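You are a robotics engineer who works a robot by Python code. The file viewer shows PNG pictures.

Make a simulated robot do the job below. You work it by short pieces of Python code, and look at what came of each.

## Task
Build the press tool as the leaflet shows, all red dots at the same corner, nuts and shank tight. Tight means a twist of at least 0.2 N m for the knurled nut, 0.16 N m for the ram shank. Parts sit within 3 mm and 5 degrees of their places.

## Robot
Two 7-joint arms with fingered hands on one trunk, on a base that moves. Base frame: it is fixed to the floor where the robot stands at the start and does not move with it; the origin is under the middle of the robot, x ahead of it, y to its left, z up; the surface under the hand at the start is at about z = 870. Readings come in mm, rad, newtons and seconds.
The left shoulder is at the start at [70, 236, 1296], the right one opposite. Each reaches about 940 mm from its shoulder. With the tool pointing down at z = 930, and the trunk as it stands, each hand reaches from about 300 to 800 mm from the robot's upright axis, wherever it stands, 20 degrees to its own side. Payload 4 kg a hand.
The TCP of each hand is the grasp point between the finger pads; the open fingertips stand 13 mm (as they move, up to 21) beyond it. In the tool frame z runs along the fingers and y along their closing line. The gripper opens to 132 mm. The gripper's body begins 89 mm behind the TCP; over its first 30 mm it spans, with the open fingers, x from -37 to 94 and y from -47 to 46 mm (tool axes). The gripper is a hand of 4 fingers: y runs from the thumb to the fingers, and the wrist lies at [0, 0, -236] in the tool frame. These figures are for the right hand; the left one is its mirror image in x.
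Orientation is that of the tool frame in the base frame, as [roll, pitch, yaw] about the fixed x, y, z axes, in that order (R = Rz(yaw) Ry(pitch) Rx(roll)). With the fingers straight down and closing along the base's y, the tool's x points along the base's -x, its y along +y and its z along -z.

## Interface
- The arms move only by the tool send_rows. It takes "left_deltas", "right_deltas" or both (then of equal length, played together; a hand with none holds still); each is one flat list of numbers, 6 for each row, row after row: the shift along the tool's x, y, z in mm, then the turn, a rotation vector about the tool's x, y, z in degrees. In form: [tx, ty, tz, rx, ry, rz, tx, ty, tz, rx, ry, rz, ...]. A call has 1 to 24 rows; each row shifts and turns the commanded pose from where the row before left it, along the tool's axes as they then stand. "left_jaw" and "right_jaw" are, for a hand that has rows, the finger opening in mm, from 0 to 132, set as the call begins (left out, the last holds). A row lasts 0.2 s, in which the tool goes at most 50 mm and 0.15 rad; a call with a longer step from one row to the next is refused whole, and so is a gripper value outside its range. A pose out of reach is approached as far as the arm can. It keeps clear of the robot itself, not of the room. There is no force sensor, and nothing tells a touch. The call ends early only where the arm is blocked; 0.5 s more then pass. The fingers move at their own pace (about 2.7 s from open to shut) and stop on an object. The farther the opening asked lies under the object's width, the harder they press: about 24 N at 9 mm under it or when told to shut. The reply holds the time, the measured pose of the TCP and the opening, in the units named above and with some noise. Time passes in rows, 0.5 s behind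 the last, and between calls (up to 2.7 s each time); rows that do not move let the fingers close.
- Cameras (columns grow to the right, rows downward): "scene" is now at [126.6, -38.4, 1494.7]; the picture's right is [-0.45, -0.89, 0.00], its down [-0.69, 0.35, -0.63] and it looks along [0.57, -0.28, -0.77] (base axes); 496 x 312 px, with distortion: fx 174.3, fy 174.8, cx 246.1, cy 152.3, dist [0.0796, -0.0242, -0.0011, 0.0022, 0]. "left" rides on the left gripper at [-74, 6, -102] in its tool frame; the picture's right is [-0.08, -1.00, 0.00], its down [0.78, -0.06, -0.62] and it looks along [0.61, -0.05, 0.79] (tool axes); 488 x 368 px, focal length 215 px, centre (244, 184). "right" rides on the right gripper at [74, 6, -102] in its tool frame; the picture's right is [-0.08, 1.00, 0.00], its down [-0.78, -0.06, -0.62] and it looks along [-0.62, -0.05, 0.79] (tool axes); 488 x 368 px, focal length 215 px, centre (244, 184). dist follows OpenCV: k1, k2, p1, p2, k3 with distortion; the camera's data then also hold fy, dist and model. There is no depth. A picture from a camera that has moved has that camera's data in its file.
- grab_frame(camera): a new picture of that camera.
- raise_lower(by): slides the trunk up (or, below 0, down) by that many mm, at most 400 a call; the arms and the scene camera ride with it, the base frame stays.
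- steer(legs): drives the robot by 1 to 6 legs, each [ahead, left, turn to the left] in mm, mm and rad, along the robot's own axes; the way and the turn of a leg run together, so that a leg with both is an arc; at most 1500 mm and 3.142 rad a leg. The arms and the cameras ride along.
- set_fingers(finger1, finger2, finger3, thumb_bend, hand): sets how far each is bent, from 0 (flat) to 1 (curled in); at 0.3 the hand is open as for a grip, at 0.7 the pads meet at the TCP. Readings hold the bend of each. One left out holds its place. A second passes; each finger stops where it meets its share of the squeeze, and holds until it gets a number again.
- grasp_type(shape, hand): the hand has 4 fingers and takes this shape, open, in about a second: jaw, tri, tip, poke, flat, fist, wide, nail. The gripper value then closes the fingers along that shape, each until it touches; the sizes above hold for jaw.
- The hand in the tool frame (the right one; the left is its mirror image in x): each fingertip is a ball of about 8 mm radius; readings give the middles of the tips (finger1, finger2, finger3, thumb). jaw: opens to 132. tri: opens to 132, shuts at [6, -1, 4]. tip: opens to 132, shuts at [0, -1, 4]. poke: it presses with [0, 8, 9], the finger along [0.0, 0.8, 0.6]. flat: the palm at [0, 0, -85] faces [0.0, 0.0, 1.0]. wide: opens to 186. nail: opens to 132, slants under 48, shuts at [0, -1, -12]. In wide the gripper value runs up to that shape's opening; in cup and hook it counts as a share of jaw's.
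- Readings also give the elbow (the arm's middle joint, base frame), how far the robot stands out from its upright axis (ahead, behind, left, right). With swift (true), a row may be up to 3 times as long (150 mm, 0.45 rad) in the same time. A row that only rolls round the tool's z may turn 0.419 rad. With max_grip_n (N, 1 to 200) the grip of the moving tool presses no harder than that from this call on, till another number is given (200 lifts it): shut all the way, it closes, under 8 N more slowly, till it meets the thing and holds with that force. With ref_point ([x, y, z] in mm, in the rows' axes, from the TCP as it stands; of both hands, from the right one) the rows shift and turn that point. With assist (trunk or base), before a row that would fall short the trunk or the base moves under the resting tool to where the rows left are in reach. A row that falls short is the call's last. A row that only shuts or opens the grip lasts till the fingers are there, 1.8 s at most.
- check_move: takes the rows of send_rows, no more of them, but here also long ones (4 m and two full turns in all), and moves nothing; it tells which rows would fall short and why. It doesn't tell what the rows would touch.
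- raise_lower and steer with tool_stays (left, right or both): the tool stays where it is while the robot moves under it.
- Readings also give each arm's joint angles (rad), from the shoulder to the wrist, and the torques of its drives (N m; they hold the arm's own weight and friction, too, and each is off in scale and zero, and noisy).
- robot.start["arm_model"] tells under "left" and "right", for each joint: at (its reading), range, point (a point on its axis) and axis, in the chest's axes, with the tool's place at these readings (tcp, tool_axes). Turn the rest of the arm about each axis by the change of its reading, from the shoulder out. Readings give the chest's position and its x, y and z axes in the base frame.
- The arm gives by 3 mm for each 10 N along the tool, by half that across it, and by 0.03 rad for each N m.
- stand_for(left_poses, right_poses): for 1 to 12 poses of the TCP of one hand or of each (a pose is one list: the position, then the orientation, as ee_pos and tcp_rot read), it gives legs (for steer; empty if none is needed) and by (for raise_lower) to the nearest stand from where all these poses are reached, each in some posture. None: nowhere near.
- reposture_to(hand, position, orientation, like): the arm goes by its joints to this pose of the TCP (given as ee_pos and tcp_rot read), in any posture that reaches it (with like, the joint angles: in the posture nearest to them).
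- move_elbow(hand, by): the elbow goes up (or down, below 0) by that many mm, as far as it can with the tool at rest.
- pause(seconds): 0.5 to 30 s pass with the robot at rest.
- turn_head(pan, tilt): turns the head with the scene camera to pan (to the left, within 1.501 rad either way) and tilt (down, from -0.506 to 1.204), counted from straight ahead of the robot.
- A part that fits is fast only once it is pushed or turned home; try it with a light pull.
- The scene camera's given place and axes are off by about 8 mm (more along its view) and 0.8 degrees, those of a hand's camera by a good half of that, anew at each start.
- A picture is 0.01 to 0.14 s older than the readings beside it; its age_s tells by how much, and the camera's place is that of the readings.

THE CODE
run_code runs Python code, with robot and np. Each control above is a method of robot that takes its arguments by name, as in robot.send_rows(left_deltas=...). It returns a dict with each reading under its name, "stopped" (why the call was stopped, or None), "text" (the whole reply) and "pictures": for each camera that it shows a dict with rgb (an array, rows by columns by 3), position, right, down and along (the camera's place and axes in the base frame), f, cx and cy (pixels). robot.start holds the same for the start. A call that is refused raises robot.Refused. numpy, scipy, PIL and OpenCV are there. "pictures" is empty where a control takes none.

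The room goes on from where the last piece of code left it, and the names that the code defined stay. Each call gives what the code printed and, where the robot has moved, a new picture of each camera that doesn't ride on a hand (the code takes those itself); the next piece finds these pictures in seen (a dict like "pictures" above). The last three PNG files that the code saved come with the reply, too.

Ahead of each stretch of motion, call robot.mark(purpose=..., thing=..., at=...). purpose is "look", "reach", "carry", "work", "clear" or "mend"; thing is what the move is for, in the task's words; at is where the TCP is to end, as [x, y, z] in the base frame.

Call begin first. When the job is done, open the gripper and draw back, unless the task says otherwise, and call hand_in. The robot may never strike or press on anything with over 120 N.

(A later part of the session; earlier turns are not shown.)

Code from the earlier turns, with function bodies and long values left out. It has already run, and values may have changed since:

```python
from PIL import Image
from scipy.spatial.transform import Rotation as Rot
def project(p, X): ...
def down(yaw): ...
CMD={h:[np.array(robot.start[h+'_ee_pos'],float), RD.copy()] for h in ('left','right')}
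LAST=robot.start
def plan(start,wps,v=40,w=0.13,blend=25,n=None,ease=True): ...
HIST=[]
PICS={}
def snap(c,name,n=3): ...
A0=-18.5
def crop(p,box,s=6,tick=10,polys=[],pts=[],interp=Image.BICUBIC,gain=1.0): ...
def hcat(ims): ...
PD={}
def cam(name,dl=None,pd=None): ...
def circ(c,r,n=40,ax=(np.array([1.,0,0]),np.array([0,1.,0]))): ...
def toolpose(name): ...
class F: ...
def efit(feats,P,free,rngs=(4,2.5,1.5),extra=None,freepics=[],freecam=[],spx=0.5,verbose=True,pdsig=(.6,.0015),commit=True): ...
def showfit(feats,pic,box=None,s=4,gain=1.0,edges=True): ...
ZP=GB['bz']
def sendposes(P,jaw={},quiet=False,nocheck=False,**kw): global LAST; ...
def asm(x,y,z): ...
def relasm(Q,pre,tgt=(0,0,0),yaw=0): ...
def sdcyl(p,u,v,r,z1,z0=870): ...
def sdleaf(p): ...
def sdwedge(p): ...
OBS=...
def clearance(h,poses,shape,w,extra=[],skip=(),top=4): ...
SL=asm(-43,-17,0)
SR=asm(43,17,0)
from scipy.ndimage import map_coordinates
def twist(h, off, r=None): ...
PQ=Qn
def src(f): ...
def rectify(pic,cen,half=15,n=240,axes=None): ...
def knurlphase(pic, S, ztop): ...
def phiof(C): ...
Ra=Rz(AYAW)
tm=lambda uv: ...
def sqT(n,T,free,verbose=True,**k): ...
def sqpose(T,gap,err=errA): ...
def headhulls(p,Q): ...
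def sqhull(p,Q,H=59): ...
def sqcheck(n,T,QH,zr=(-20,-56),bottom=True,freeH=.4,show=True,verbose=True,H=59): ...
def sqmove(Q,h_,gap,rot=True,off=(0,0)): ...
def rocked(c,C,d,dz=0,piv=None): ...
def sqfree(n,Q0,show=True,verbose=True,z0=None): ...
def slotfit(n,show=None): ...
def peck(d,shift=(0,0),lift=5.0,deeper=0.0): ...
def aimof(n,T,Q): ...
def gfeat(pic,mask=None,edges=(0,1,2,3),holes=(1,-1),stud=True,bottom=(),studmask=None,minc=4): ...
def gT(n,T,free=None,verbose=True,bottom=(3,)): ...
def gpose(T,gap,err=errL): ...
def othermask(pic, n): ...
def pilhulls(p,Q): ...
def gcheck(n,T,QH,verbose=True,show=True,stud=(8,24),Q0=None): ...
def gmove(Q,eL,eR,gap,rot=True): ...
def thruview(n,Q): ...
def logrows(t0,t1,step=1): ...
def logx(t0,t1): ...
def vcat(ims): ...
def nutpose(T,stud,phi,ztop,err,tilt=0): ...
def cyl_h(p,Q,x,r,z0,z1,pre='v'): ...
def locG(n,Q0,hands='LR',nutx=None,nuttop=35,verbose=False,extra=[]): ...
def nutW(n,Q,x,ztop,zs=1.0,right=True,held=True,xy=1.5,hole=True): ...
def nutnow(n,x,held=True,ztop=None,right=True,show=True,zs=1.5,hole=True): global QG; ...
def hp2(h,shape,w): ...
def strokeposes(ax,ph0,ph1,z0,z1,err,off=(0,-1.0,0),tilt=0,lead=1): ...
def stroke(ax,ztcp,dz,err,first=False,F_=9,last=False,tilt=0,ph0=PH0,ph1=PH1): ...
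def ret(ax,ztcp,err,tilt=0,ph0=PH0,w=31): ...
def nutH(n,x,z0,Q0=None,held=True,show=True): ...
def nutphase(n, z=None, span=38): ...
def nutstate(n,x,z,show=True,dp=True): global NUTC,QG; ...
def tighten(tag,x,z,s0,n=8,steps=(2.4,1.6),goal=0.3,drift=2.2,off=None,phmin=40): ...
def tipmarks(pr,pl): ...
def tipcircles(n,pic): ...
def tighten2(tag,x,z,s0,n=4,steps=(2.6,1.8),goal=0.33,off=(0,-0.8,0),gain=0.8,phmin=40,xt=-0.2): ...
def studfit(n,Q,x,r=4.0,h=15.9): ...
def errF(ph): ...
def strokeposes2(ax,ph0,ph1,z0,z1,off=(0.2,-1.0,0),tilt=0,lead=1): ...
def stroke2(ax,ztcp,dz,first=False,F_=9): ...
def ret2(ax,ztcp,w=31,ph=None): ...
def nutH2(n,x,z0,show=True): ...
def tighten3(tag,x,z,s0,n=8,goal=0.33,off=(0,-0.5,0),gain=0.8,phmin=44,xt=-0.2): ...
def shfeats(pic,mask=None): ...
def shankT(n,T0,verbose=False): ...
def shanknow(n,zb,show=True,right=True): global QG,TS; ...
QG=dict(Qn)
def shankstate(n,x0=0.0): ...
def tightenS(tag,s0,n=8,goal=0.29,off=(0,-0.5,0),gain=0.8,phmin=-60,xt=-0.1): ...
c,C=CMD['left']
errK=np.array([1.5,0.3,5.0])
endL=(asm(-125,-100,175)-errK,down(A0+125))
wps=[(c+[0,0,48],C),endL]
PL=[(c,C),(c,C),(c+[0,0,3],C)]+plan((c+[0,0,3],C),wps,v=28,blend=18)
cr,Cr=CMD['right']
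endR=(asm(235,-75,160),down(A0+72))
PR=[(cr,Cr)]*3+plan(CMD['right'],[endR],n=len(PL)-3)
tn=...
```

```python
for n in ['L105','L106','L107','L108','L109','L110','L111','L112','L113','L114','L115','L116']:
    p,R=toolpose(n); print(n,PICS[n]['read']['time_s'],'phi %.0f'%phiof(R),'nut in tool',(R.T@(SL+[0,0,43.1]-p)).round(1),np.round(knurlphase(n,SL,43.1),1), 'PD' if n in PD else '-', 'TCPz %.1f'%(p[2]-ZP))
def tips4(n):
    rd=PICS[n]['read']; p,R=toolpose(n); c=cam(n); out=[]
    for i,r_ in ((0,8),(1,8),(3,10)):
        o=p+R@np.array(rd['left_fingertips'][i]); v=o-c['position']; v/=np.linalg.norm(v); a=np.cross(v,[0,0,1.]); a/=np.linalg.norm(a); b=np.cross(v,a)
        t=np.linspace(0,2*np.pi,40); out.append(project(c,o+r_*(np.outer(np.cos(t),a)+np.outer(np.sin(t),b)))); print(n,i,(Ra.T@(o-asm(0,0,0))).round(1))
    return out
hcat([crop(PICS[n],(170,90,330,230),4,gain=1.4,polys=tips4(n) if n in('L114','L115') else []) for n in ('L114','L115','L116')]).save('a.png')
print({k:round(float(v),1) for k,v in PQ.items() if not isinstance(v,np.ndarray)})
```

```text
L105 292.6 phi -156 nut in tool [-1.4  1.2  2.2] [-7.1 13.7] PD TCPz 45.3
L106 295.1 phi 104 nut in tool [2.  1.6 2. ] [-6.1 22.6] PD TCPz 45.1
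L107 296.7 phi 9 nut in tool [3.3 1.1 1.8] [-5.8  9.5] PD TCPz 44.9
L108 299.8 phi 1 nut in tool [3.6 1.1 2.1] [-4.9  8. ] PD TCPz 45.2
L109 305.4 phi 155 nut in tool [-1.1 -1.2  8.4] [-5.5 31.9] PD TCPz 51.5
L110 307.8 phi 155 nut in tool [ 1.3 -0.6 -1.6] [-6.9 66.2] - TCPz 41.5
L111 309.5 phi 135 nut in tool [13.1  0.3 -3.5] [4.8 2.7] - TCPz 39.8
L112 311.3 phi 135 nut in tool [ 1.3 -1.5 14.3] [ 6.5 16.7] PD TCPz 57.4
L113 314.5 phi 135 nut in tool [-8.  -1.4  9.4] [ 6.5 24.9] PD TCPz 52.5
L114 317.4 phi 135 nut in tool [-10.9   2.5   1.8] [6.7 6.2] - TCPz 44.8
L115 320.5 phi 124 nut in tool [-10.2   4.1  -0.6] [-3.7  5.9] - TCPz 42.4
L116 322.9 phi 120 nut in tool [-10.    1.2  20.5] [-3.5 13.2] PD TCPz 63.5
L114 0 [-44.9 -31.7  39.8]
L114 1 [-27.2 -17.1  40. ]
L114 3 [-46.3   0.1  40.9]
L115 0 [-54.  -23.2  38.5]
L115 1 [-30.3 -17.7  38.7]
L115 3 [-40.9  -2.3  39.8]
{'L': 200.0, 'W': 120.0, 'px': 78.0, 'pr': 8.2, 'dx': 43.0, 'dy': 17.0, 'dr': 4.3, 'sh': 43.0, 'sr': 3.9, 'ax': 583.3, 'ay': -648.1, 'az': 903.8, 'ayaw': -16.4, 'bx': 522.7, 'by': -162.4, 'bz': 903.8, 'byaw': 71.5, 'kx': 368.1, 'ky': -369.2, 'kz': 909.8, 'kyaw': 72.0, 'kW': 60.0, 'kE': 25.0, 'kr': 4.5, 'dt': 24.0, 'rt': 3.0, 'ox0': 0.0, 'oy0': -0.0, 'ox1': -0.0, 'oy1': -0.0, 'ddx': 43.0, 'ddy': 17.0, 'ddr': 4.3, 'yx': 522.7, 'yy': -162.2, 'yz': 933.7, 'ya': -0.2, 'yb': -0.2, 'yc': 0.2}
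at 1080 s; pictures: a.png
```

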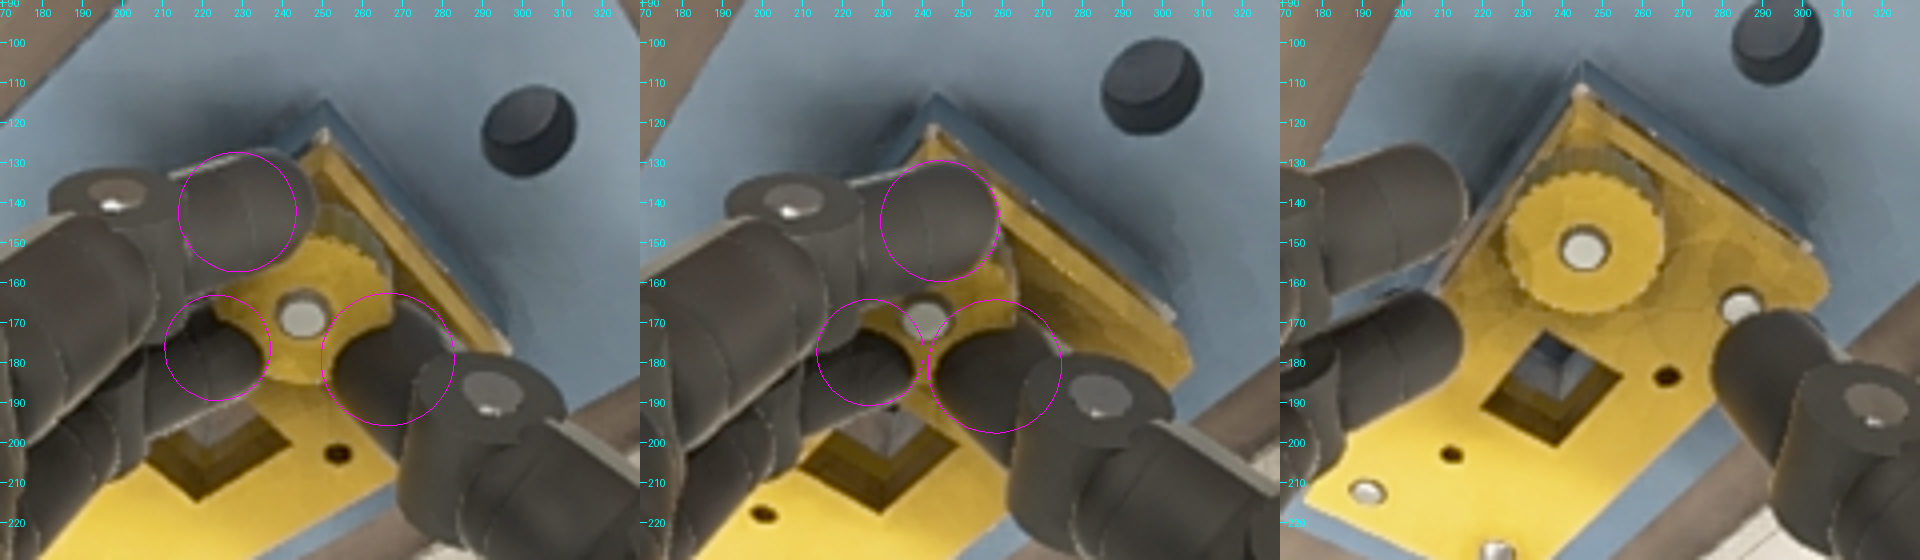

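```python
tn=sorted([(PICS[n]['read']['time_s'],n) for n in PICS if n[0]=='L' and 'read' in PICS[n] and 455<PICS[n]['read']['time_s']<580])
for t,n in tn:
    p,R=toolpose(n); rd=PICS[n]['read']; it=R.T@(SR+[0,0,43.1]-p)
    try: kp=np.round(knurlphase(n,SR,43.1),1)
    except Exception as e: kp=None
    print(n,t,rd['left_shape'],'w %.0f'%rd['left_gripper_width'],'phi %.0f'%phiof(R),'it',it.round(1),kp,'PD' if n in PD else '-','tw %.2f %.1f %.1f'%twist('left',(it[0],it[1],4),rd))
```

```text
L159 455.8 jaw w 13 phi 106 it [-0.4  3.   1. ] [5.5 5.1] PD tw -0.04 -1.5 1.4
L160_0 457.4 jaw w 11 phi 102 it [0.  2.  1.6] [-1.5  3.7] PD tw -0.03 0.0 0.8
L160_1 458.3 jaw w 12 phi 98 it [0.1 1.4 1. ] [-2.6  2.4] PD tw 0.00 -1.0 1.5
L160_2 459.2 jaw w 12 phi 94 it [0.5 1.3 1.1] [-4.8  7. ] PD tw 0.10 0.0 0.5
L160_3 460.3 jaw w 12 phi 90 it [0.3 1.8 0.9] [5.6 8.1] PD tw 0.07 1.6 1.9
L161_0 461.5 jaw w 13 phi 79 it [0.8 0.9 0.8] [-2.9 13.7] PD tw 0.07 1.5 2.9
L161_1 462.9 jaw w 11 phi 68 it [1.1 1.2 1. ] [ 2.8 22.2] PD tw 0.04 0.3 3.3
L161_2 464.1 jaw w 11 phi 57 it [0.8 1.1 0.8] [ 6.4 16.7] PD tw 0.01 -0.8 1.3
L161_3 465.2 jaw w 12 phi 46 it [0.3 1.8 1.2] [-4.9 19.4] PD tw 0.03 0.3 2.4
L161_4 466.3 jaw w 12 phi 35 it [0.1 1.6 0.9] [-1.5 15.8] PD tw 0.07 -0.7 2.9
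L161_5 467.6 jaw w 12 phi 24 it [-0.7  2.4  0.9] [ 1.1 19.1] PD tw 0.05 -0.4 1.4
L162 467.6 jaw w 12 phi 24 it [-0.4  4.   0.6] [-5.7 12.8] - tw 0.05 -0.4 1.4
L163_0 469.0 jaw w 12 phi 13 it [-0.8  2.   1. ] [ 5.6 14.5] PD tw 0.11 -0.2 2.0
L163_1 471.4 jaw w 12 phi 2 it [-0.3  1.2  0.4] [-5.4 12.5] PD tw 0.05 -1.6 2.0
L163_2 472.7 jaw w 10 phi -9 it [-0.7  1.6  0.7] [-1.6 11.7] PD tw 0.18 -2.2 4.7
L164_0 473.8 jaw w 11 phi -15 it [-1.1  2.2  0.7] [-6.4 11.4] PD tw 0.01 -0.2 3.4
L164_1 474.8 jaw w 12 phi -21 it [-1.   0.9  0.4] [ 3.8 14.1] PD tw 0.17 -1.0 4.0
L164_2 476.1 jaw w 13 phi -27 it [-1.5  1.4  0.3] [-2.5  4. ] PD tw 0.17 -0.7 3.2
L164_3 477.3 jaw w 14 phi -33 it [-2.   0.7  0.1] [-5.4 15.4] PD tw 0.06 -0.7 1.7
L164_4 478.2 jaw w 12 phi -39 it [-1.   1.8  1.2] [-0.7 10.6] PD tw 0.20 -1.6 4.9
L165_0 480.4 jaw w 11 phi -50 it [-1.8  2.   0.5] [ 7.2 21.8] PD tw 0.18 -0.0 3.0
L165_1 481.9 jaw w 12 phi -61 it [-7.5  1.8  0.3] [-2.2 16.4] PD tw 0.02 -9.7 -0.7
L165_2 483.0 jaw w 13 phi -72 it [-7.4  2.5  0.3] [ 6.5 21.6] PD tw 0.31 -13.6 0.6
L166_0 484.1 jaw w 12 phi -79 it [-8.9  2.7  1.1] [ 7.1 16.7] PD tw 0.04 -6.8 1.4
L166_1 485.2 jaw w 12 phi -86 it [-11.    2.1   0.2] [-3.  26.1] PD tw 0.04 -12.5 -0.8
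L166_2 486.3 jaw w 11 phi -93 it [-12.1   1.7  -0.1] [-3.7 26.5] PD tw -0.05 -17.1 -2.8
L167 489.4 jaw w 35 phi 60 it [ 2.4 -0.7 -1.2] [-6.9 22.5] PD tw -0.17 2.1 -3.4
L168 490.9 jaw w 33 phi 60 it [0.6 0.7 2.8] [-6.5 25.7] PD tw 0.08 -0.4 0.5
L169 492.8 jaw w 18 phi 60 it [ 1.   3.3 -0. ] [-6.4 13.6] PD tw -0.05 -0.5 3.3
L170_0 493.9 jaw w 14 phi 54 it [1.1 3.7 0.6] [-6.3  9.2] PD tw -0.03 -0.8 3.9
L170_1 494.7 jaw w 15 phi 48 it [1.4 3.2 0.7] [-6.5 15.7] PD tw 0.14 1.1 3.3
L170_2 495.6 jaw w 13 phi 42 it [1.2 2.9 0.6] [-6.5 12. ] PD tw 0.17 0.8 3.0
L170_3 496.3 jaw w 13 phi 37 it [1.  2.6 0.8] [-6.2 23.7] PD tw 0.14 1.2 2.0
L170_4 497.1 jaw w 13 phi 31 it [1.9 2.3 0.8] [-6.2 12.4] PD tw 0.17 3.1 2.2
L171 497.8 jaw w 12 phi 30 it [1.9 3.5 0.4] [-3.2  4.6] PD tw 0.16 6.1 4.0
L172_0 498.7 jaw w 11 phi 25 it [ 4.3  3.9 -0.2] [-4.2 20.7] PD tw -0.09 9.2 3.7
L172_1 499.6 jaw w 9 phi 20 it [3.1 4.  0.8] [-5.3 10.6] PD tw 0.41 12.7 3.5
L173 502.0 jaw w 33 phi 20 it [-0.1  2.2  4.7] [ 6.  20.7] PD tw 0.02 -0.3 1.2
L174 503.9 jaw w 13 phi 20 it [-0.6  4.1  0.1] [ 6.4 16. ] PD tw -0.05 -1.2 5.3
L175_0 504.8 jaw w 14 phi 15 it [-0.5  3.5  0.2] [5.4 6. ] PD tw 0.01 -0.3 4.3
L175_1 505.7 jaw w 14 phi 10 it [-0.9  3.1  0.1] [6.1 7.1] PD tw 0.05 0.4 3.4
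L175_2 506.6 jaw w 13 phi 5 it [-1.3  3.3  0.1] [4.9 8.3] PD tw 0.07 1.2 3.2
L176 507.9 jaw w 11 phi -3 it [-1.2  4.   0. ] [5.1 3.8] PD tw 0.13 -0.4 3.0
L177_0 508.6 jaw w 11 phi -7 it [-0.8  3.6  0.4] [5.  3.2] PD tw 0.20 -0.3 3.0
L177_1 509.2 jaw w 11 phi -12 it [-0.5  3.6  0.6] [6.2 7.9] PD tw 0.23 1.7 2.4
L177_2 509.9 jaw w 11 phi -17 it [-2.2  3.8  0.3] [5.5 5.1] PD tw 0.10 -1.8 4.8
L178 511.2 jaw w 6 phi -24 it [-5.1  5.7  0.7] [0.8 2.3] PD tw 0.03 -7.4 9.0
L180 512.9 jaw w 34 phi -33 it [-0.5  1.   4.8] [-4.1 10.4] PD tw -0.07 0.2 1.6
L181 514.8 jaw w 15 phi -33 it [-0.5  4.5  0.3] [7.3 7.7] PD tw -0.05 -0.7 4.8
L182_0 515.9 jaw w 10 phi -52 it [0.5 4.6 1. ] [-6.2 15.1] PD tw 0.16 2.5 5.2
L182_1 517.0 jaw w 10 phi -71 it [3.2 4.1 1. ] [-3.1 18.4] PD tw 0.08 8.4 4.4
L183_0 517.9 jaw w 10 phi -76 it [2.4 4.  1.2] [-4.1 16.8] PD tw 0.12 9.2 4.5
L183_1 518.7 jaw w 9 phi -81 it [-2.1  4.   1.1] [-1.   8.9] PD tw -0.32 1.8 3.6
L184 521.9 jaw w 32 phi 15 it [0.1 3.3 0.2] [ 1. 11.] PD tw 0.03 0.2 0.4
L185 524.0 jaw w 12 phi 15 it [-0.   3.1  0.6] [ 0.7 12.1] PD tw -0.02 -0.3 0.2
L186_0 524.8 jaw w 12 phi 10 it [-0.2  3.5  0.1] [0.6 8.8] PD tw -0.02 0.6 -0.8
L186_1 526.4 jaw w 12 phi 5 it [-0.7  3.8 -0. ] [-1.5 12.1] PD tw 0.21 -0.1 2.2
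L186_2 528.3 jaw w 12 phi 0 it [-0.1  3.5  0.1] [-5.7 12.2] PD tw 0.08 -1.5 2.0
L187_0 530.3 jaw w 12 phi -6 it [-0.2  4.5  0.2] [6.1 4.5] PD tw 0.32 -3.6 1.5
L187_1 533.5 jaw w 12 phi -12 it [-2.3  4.8  0.1] [5.7 5.8] PD tw 0.12 -1.7 -1.2
L187_2 534.7 jaw w 10 phi -18 it [-2.6  4.4  0.7] [ 5.5 11.8] PD tw -0.09 -15.4 3.6
L188 536.8 jaw w 35 phi 5 it [ 0.7  5.2 -1.9] [-5.2 13.9] PD tw 0.02 -0.0 1.0
L189 544.3 jaw w 35 phi 5 it [-0.9  4.4  1.5] [-2.9  8.8] PD tw -0.04 -0.6 1.2
L190 547.0 jaw w 8 phi 5 it [0.  5.9 0.7] [-4.2  3.4] PD tw -0.01 -1.1 6.4
L191_0 547.7 jaw w 8 phi 1 it [-0.   5.7  0.7] [7.3 2.2] PD tw 0.12 -0.3 7.3
L191_1 548.2 jaw w 8 phi -1 it [0.1 5.7 0.8] [3.5 2.1] PD tw 0.09 -0.5 6.0
L191_2 548.9 jaw w 8 phi -5 it [0.3 5.7 0.8] [-1.3  2.6] PD tw 0.21 0.5 7.5
L191_3 549.6 jaw w 8 phi -9 it [0.2 6.  0.9] [-3.9  3.3] PD tw 0.22 1.0 7.1
L191_4 550.3 jaw w 8 phi -12 it [1.4 5.8 1.1] [-3.5  1. ] PD tw 0.05 2.5 6.1
L191_5 551.1 jaw w 8 phi -16 it [2.4 5.7 1.2] [1.8 4.9] PD tw 0.17 5.7 5.4
L192 552.2 jaw w 6 phi -16 it [2.5 6.8 1. ] [0.8 4. ] PD tw 0.09 7.6 5.8
L193_0 552.8 jaw w 6 phi -19 it [2.7 7.2 0.9] [-3.1  2.1] PD tw 0.16 7.6 5.8
L193_1 553.5 jaw w 6 phi -23 it [2.7 7.5 0.9] [-6.   0.2] PD tw 0.26 8.1 4.0
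L193_2 554.2 jaw w 6 phi -26 it [2.4 7.6 0.9] [1.5 2. ] PD tw 0.09 8.0 6.7
L193_3 555.0 jaw w 6 phi -30 it [0.6 7.3 0.8] [-1.8  6.2] PD tw 0.03 5.7 5.3
L194 557.6 jaw w 35 phi -30 it [-2.2  2.9  5.7] [ 1.2 17.2] PD tw -0.02 0.3 1.8
L195 561.4 tip w 33 phi -30 it [ 0.   0.9 -0.6] [-0.7 15.7] PD tw -0.02 0.6 1.4
L196 564.3 tip w 19 phi -30 it [-0.3  0.8 -0.4] [-0.1 20.6] PD tw -0.06 -0.2 0.1
L197_0 565.0 tip w 19 phi -33 it [-0.1  0.8 -0.3] [-0.  24.4] PD tw 0.09 -1.7 0.3
L197_1 565.8 tip w 17 phi -37 it [0.2 0.9 0.1] [ 0.9 22.1] PD tw 0.02 -0.4 -0.2
L197_2 566.5 tip w 17 phi -40 it [0.1 0.8 0.1] [ 1.  24.1] PD tw 0.08 0.8 0.0
L197_3 567.1 tip w 17 phi -43 it [-0.2  0.8  0.2] [ 0.3 22.4] PD tw 0.04 -0.1 -1.9
L197_4 567.9 tip w 17 phi -46 it [-0.1  0.8  0.2] [ 0.5 27.8] PD tw 0.18 -1.0 -2.3
L197_5 568.6 tip w 17 phi -49 it [-0.1  0.9 -0.2] [-0.8 28.5] PD tw 0.22 -2.5 -0.2
L198_0 569.2 tip w 16 phi -52 it [0.3 0.5 0.1] [-0.1 41.5] PD tw 0.24 -1.2 1.3
L198_1 569.9 tip w 16 phi -56 it [0.1 0.5 0.2] [-6.3 31.1] PD tw 0.11 -1.5 -0.2
L198_2 570.6 tip w 16 phi -58 it [0.2 0.5 0.4] [-6.2 36.9] PD tw 0.22 -2.0 -0.5
L198_3 571.5 tip w 15 phi -62 it [5.6 0.9 0.3] [-4.9 33. ] PD tw -0.09 5.4 1.7
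L199 573.2 tip w 46 phi -62 it [ 0.2 -0.7 11.7] [-3.7 36.2] PD tw 0.02 0.6 0.8
at 1080 s; pictures: none, as the robot has not moved
```

```python
ims=[]
for n in ['194','195','196']+['197_%d'%k for k in range(6)]+['198_%d'%k for k in range(4)]+['199']:
    NUTC=SR+[0,0,43.1]; rd=PICS['L'+n]['read']
    ph,amp,it=nutphase(n); p,R=toolpose('L'+n)
    print(n,'phi %.1f'%phiof(R),'rim phase',ph,amp,'wall',np.round(knurlphase('L'+n,SR,43.1),1),it.round(1),'tq',rd['left_joint torques'][4:])
    if n in('195','197_3','197_5','198_0','198_1','198_2','198_3','199'): ims.append(Image.fromarray(rectify('L'+n,p+R@it,half=16,n=380)))
vcat([hcat(ims[:4]),hcat(ims[4:])]).save('a.png')
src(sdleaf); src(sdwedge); print(robot.start['arm_model']['left']['joints'] if 'joints' in robot.start['arm_model']['left'] else robot.start['arm_model']['left'])
```

```text
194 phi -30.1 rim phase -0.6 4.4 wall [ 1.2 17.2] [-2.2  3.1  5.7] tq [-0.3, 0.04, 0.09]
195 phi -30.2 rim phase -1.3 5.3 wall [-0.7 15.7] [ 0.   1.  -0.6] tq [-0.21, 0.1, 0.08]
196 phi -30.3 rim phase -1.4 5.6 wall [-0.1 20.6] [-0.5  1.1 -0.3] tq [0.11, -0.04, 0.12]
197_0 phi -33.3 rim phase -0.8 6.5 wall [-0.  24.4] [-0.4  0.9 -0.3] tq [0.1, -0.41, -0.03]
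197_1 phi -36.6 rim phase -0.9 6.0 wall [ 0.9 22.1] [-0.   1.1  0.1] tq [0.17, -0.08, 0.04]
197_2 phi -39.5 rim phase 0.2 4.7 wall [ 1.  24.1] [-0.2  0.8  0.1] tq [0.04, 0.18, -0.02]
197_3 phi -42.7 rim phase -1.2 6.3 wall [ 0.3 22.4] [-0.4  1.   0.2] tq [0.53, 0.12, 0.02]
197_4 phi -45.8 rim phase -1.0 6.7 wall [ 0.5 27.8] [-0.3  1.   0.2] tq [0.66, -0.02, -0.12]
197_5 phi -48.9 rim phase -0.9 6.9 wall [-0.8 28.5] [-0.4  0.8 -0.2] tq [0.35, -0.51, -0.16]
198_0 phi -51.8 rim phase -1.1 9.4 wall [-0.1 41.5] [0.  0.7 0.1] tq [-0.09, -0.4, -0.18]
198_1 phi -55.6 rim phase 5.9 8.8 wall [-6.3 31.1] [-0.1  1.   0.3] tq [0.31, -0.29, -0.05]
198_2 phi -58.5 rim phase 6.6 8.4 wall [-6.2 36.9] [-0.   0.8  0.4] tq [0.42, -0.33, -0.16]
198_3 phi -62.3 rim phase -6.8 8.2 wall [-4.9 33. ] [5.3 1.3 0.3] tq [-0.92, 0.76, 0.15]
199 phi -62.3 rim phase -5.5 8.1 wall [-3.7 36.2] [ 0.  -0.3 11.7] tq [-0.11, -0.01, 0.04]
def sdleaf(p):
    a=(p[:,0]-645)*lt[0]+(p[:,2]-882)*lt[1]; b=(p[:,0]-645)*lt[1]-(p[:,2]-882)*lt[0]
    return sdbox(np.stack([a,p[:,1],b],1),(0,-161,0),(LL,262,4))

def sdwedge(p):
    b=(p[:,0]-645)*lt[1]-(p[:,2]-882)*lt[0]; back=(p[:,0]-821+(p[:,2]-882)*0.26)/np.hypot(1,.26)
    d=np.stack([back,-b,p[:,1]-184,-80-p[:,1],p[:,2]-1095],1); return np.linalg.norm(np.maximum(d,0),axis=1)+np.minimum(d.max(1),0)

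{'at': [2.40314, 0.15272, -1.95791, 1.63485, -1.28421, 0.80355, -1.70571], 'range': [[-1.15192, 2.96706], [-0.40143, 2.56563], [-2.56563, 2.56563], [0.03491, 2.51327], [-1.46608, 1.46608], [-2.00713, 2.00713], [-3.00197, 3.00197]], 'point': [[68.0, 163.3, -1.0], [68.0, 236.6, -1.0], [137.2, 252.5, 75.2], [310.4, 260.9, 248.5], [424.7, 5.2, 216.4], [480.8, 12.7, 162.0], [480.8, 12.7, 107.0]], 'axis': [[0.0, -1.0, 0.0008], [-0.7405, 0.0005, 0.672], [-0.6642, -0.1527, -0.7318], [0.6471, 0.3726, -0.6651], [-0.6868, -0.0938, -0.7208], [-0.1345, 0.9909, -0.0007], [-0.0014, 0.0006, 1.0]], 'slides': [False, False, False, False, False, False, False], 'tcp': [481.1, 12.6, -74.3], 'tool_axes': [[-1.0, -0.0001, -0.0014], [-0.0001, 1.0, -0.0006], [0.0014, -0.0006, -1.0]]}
at 1080 s; pictures: a.png
```

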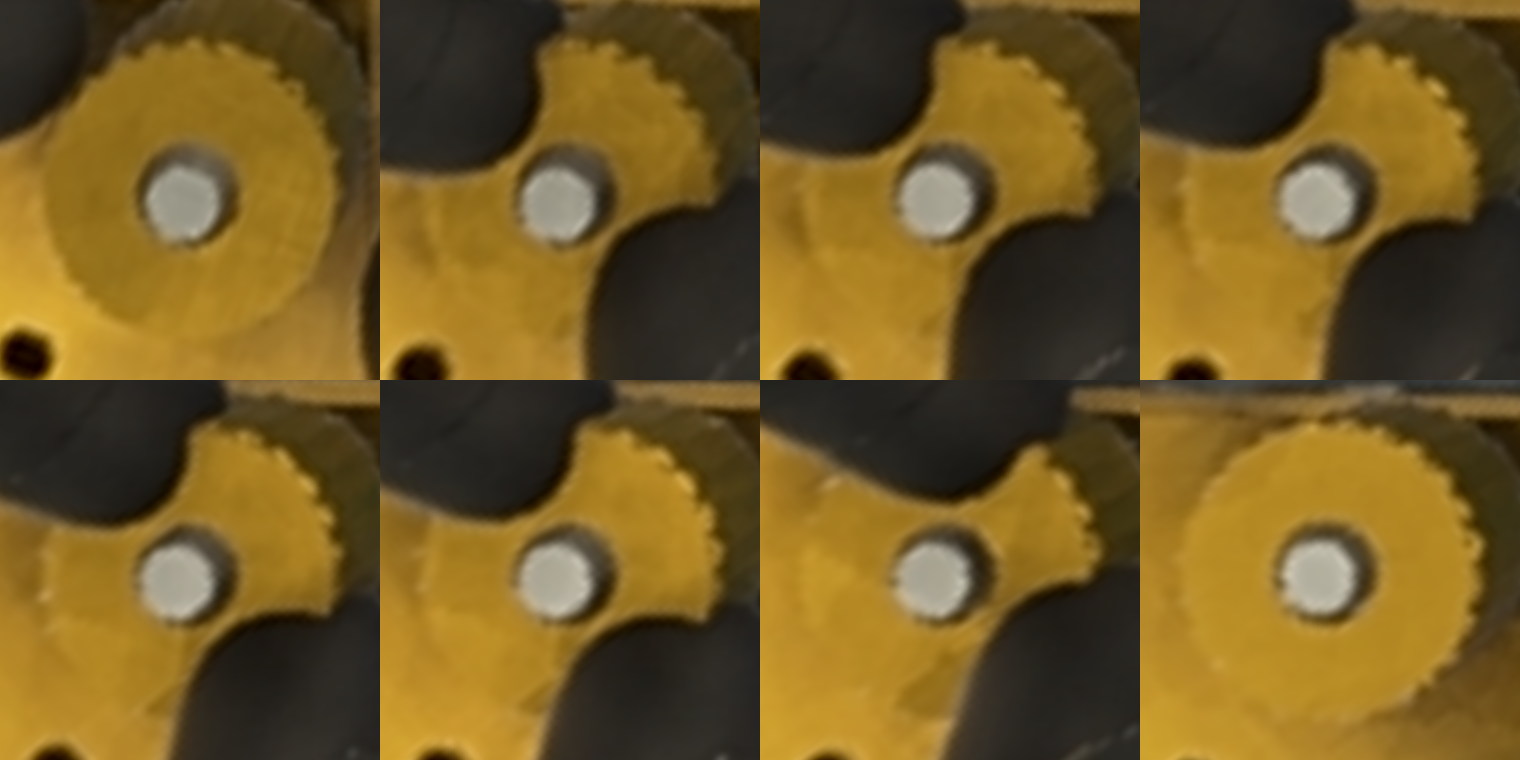

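```python
def rimphase(pic,S,z=43.1,span=45):
    c=cam(pic); N=dict(nx=S[0],ny=S[1],nz=S[2]+z); C_=lambda P:np.array([P['nx'],P['ny'],P['nz']])
    f=F(pic,lambda P,c:circ(C_(P),12.5,90),None,minc=3); g=F(pic,lambda P,c:circ(C_(P)+[0,0,1.3],3.0,24),None,minc=4,chan=[0,0,1.],pol=1,w=2)
    N=efit([f,g],N,dict(nx=1.5,ny=1.5),rngs=(3,2,1.5),verbose=False); o=C_(N)
    w=Ra.T@(c['position']-o); a0=np.arctan2(w[1],w[0]); an=a0+np.radians(np.arange(-span,span,0.5)); im=PICS[pic]['rgb'].astype(float)[...,:2].mean(2); s_=0
    for r_ in(12.1,12.4,12.7):
        uv=project(c,o+np.stack([r_*np.cos(an),r_*np.sin(an),0*an],1)@Ra.T); s_=s_+map_coordinates(im,[uv[:,1],uv[:,0]],order=3)/3
    s_=s_-np.convolve(np.pad(s_,15,'edge'),np.ones(31)/31,'valid'); a_=np.sum(s_*np.hanning(len(an))**.5*np.exp(-1j*24*an))
    return round(-np.degrees(np.angle(a_))/24,1),round(abs(a_)/len(an),1),round(np.linalg.norm(w))
for t,n in sorted([(PICS[n]['read']['time_s'],n) for n in PICS if n[0] in 'LR' and 'read' in PICS[n] and n in PD and (572<PICS[n]['read']['time_s']<690 or n=='L116')]):
    out=[]
    for S in (SL,SR):
        c=cam(n); uv=project(c,(S+[0,0,43.1])[None])[0]; d=np.linalg.norm(c['position']-S-[0,0,43.1])
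        try: out.append(rimphase(n,S) if (20<uv[0]<468 and 20<uv[1]<320 and d<185 and (S-c['position'])@c['along']>0) else None)
        except Exception as e: out.append('x')
    if any(o is not None for o in out): print(n,t,out)
Qn,fs=locG('357',QG,verbose=True,extra=[lambda p,Q:cyl_h(p,Q,0,14,0,47)])
print('holder',[x.round(2) for x in relasm(Qn,'h')],'green',[x.round(2) for x in relasm(Qn,'v')])
hcat([showfit(fs,'L357',(170,110,330,290),5,gain=1.3),showfit(fs,'R357',(185,165,310,320),6,gain=1.3)]).save('fin.png')
```

```text
L116 322.9 [(np.float64(-3.0), np.float64(5.0), 138), None]
L199 573.2 [None, (np.float64(-4.9), np.float64(7.3), 136)]
R207 606.6 [(np.float64(7.1), np.float64(4.2), 178), None]
R208 607.5 [(np.float64(0.0), np.float64(1.3), 177), None]
R209 608.9 [(np.float64(2.2), np.float64(2.2), 171), None]
R210 609.9 [(np.float64(5.0), np.float64(1.6), 175), None]
R211 610.5 [(np.float64(-6.0), np.float64(1.6), 174), None]
R212 611.8 [(np.float64(-7.1), np.float64(3.9), 170), None]
R213 613.5 [(np.float64(0.4), np.float64(2.7), 158), None]
R214 614.2 [(np.float64(-3.4), np.float64(4.1), 156), None]
R215 615.2 [(np.float64(-4.7), np.float64(4.6), 159), None]
R216 616.6 [(np.float64(-1.3), np.float64(4.8), 155), None]
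R217 617.5 [(np.float64(-4.3), np.float64(3.5), 153), None]
R218 618.6 [(np.float64(-3.3), np.float64(3.9), 159), None]
L230 648.5 [None, (np.float64(6.0), np.float64(0.8), 122)]
L237 669.1 [(np.float64(5.9), np.float64(3.6), 161), None]
R244 684.3 [None, (np.float64(4.9), np.float64(0.3), 183)]
R245 685.6 [None, (np.float64(-3.9), np.float64(0.0), 178)]
R246 688.7 [None, (np.float64(-3.9), np.float64(0.3), 145)]
hx=522.34(0.30) hy=-162.45(0.31) hz=977.89(0.18) ha=-0.09(0.15) hb=0.14(0.18) hc=-1.14(0.17) vx=522.44(0.28) vy=-162.54(0.33) vz=993.37(0.28) va=0.13(0.19) vb=0.20(0.21) vc=-1.41(0.22)
  L357 [-1.91  0.83 -0.16] [-0.07  0.09  0.1 ]
  R357 [-0.54  0.1   1.04] [ 0.06 -0.03  0.06]
  med|r| {'L357': 0.11, 'R357': 0.1}
holder [array([ 0.11, -0.3 , 74.13]), array([-0.29,  0.03, -1.4 ])] green [array([ 0.16, -0.18, 89.61]), array([-0.31,  0.06, -1.43])]
at 1080 s; pictures: fin.png
```

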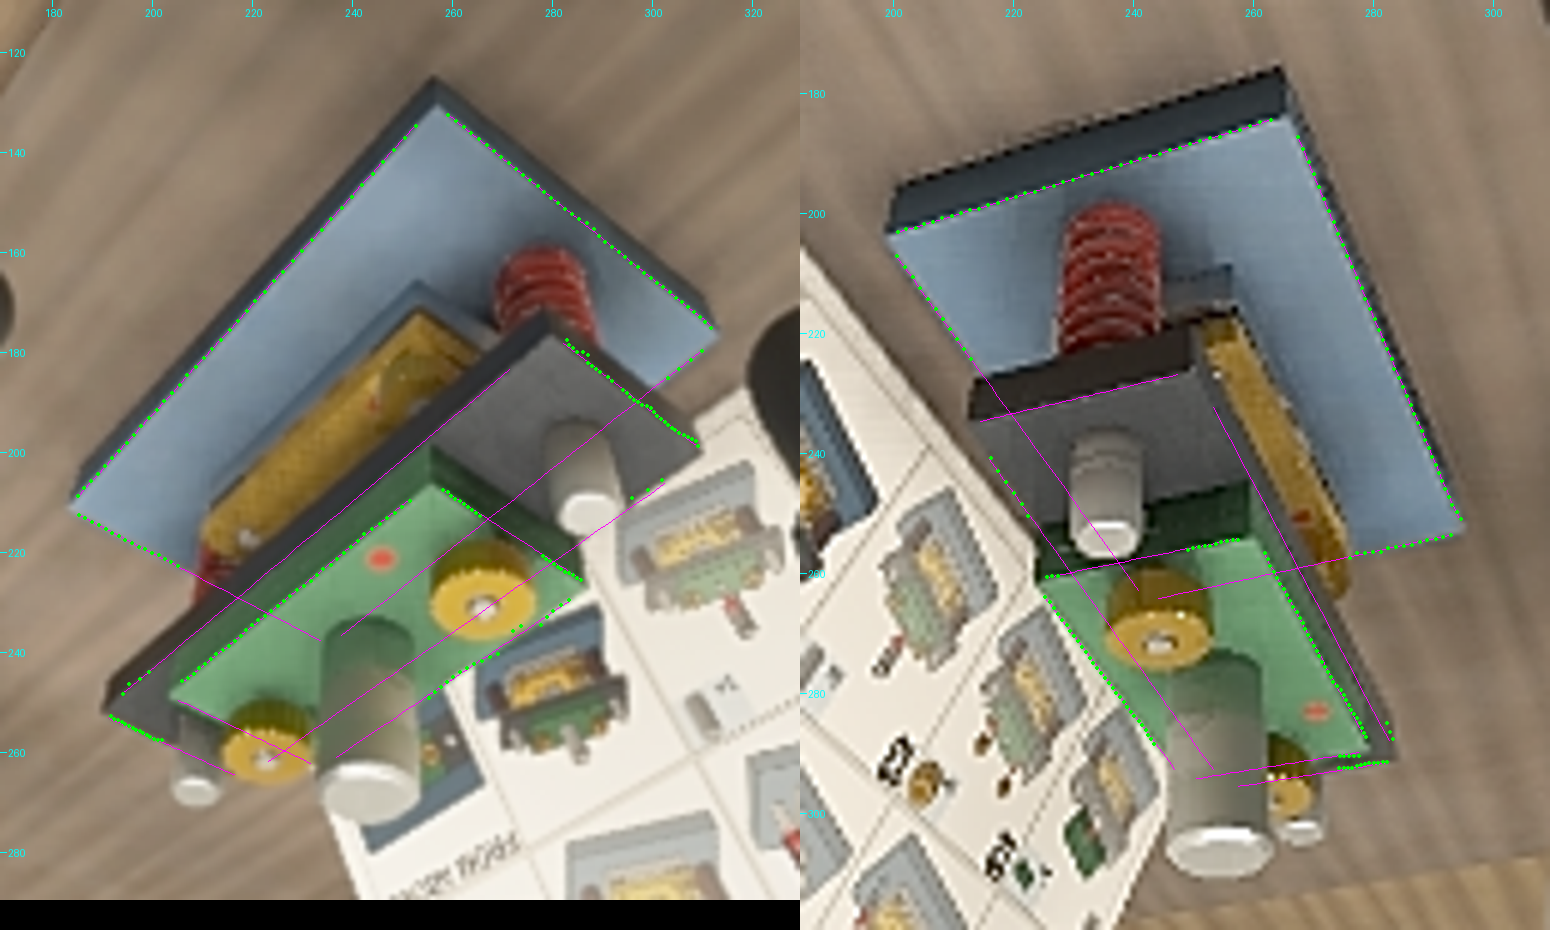

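```python
items={'pilL':((-78,0,100.5),6.4),'pilR':((78,0,100.5),6.4),'nutL':((-43,0,103.9),12.5),'nutR':((43,0,103.9),12.5),'shank':((0,0,134.7),10.75)}
allf=[]
for k,(a_,r_) in items.items():
    p0=asm(*a_); N=dict(nx=p0[0],ny=p0[1],nz=p0[2]); C_=lambda P:np.array([P['nx'],P['ny'],P['nz']])
    pics=['L357','R357'] if k in('pilR','nutR','shank') else ['L357']
    fs_=[F(n,lambda P,c,r_=r_:circ(C_(P),r_,48),None,minc=5) for n in pics]
    N=efit(fs_,N,dict(nx=2,ny=2,nz=2 if len(pics)>1 else 0.5),rngs=(2.5,2,1.5),verbose=False); allf+=fs_
    print(k,(Ra.T@(C_(N)-asm(0,0,0))).round(1))
hcat([showfit(allf,'L357',(190,190,320,290),6,gain=1.2),showfit(allf,'R357',(205,225,295,320),7,gain=1.2)]).save('fin2.png')
print(LAST['left_gripper_width'],LAST['right_gripper_width'])
```

```text
pilL [-78.6   0.4 100.6]
pilR [77.9 -2.7 99. ]
nutL [-42.9   0.6 104.1]
nutR [ 42.9  -1.4 103.8]
shank [  0.1   0.2 135.2]
89.6 88.4
at 1080 s; pictures: fin2.png
```

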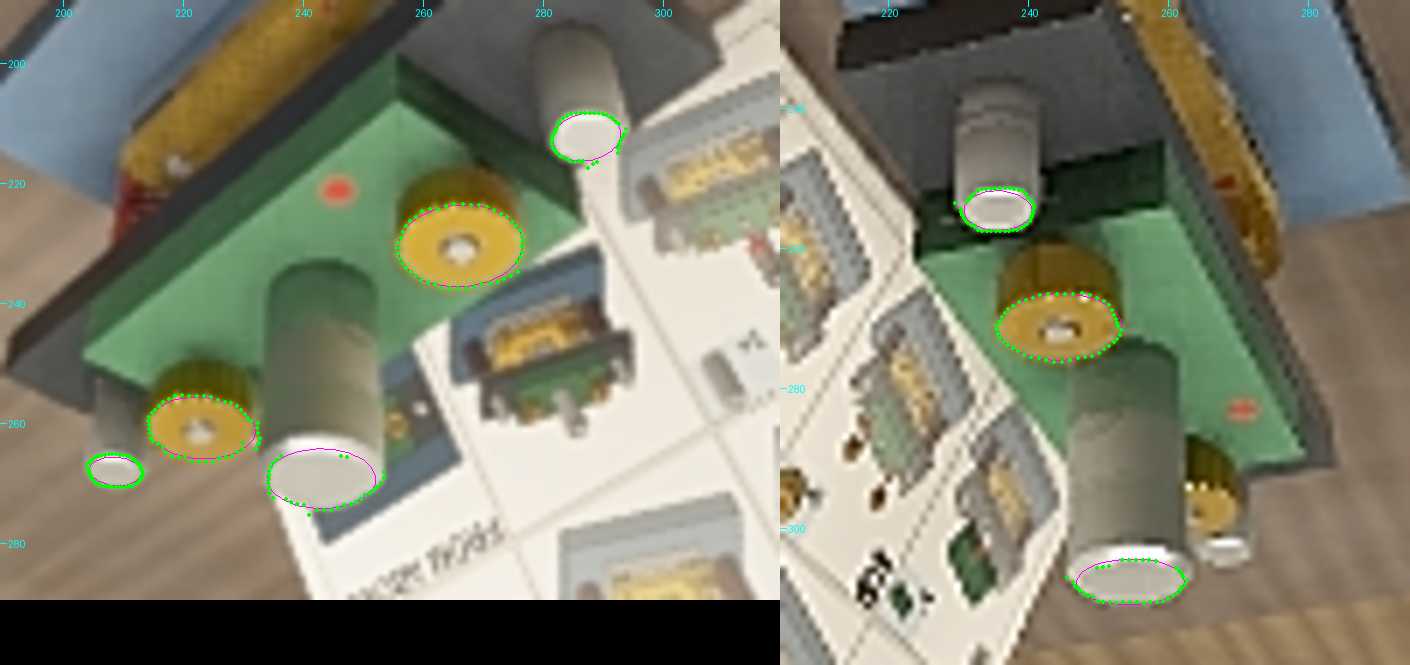

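Request:
hand_in()

```text
Handed in.
```

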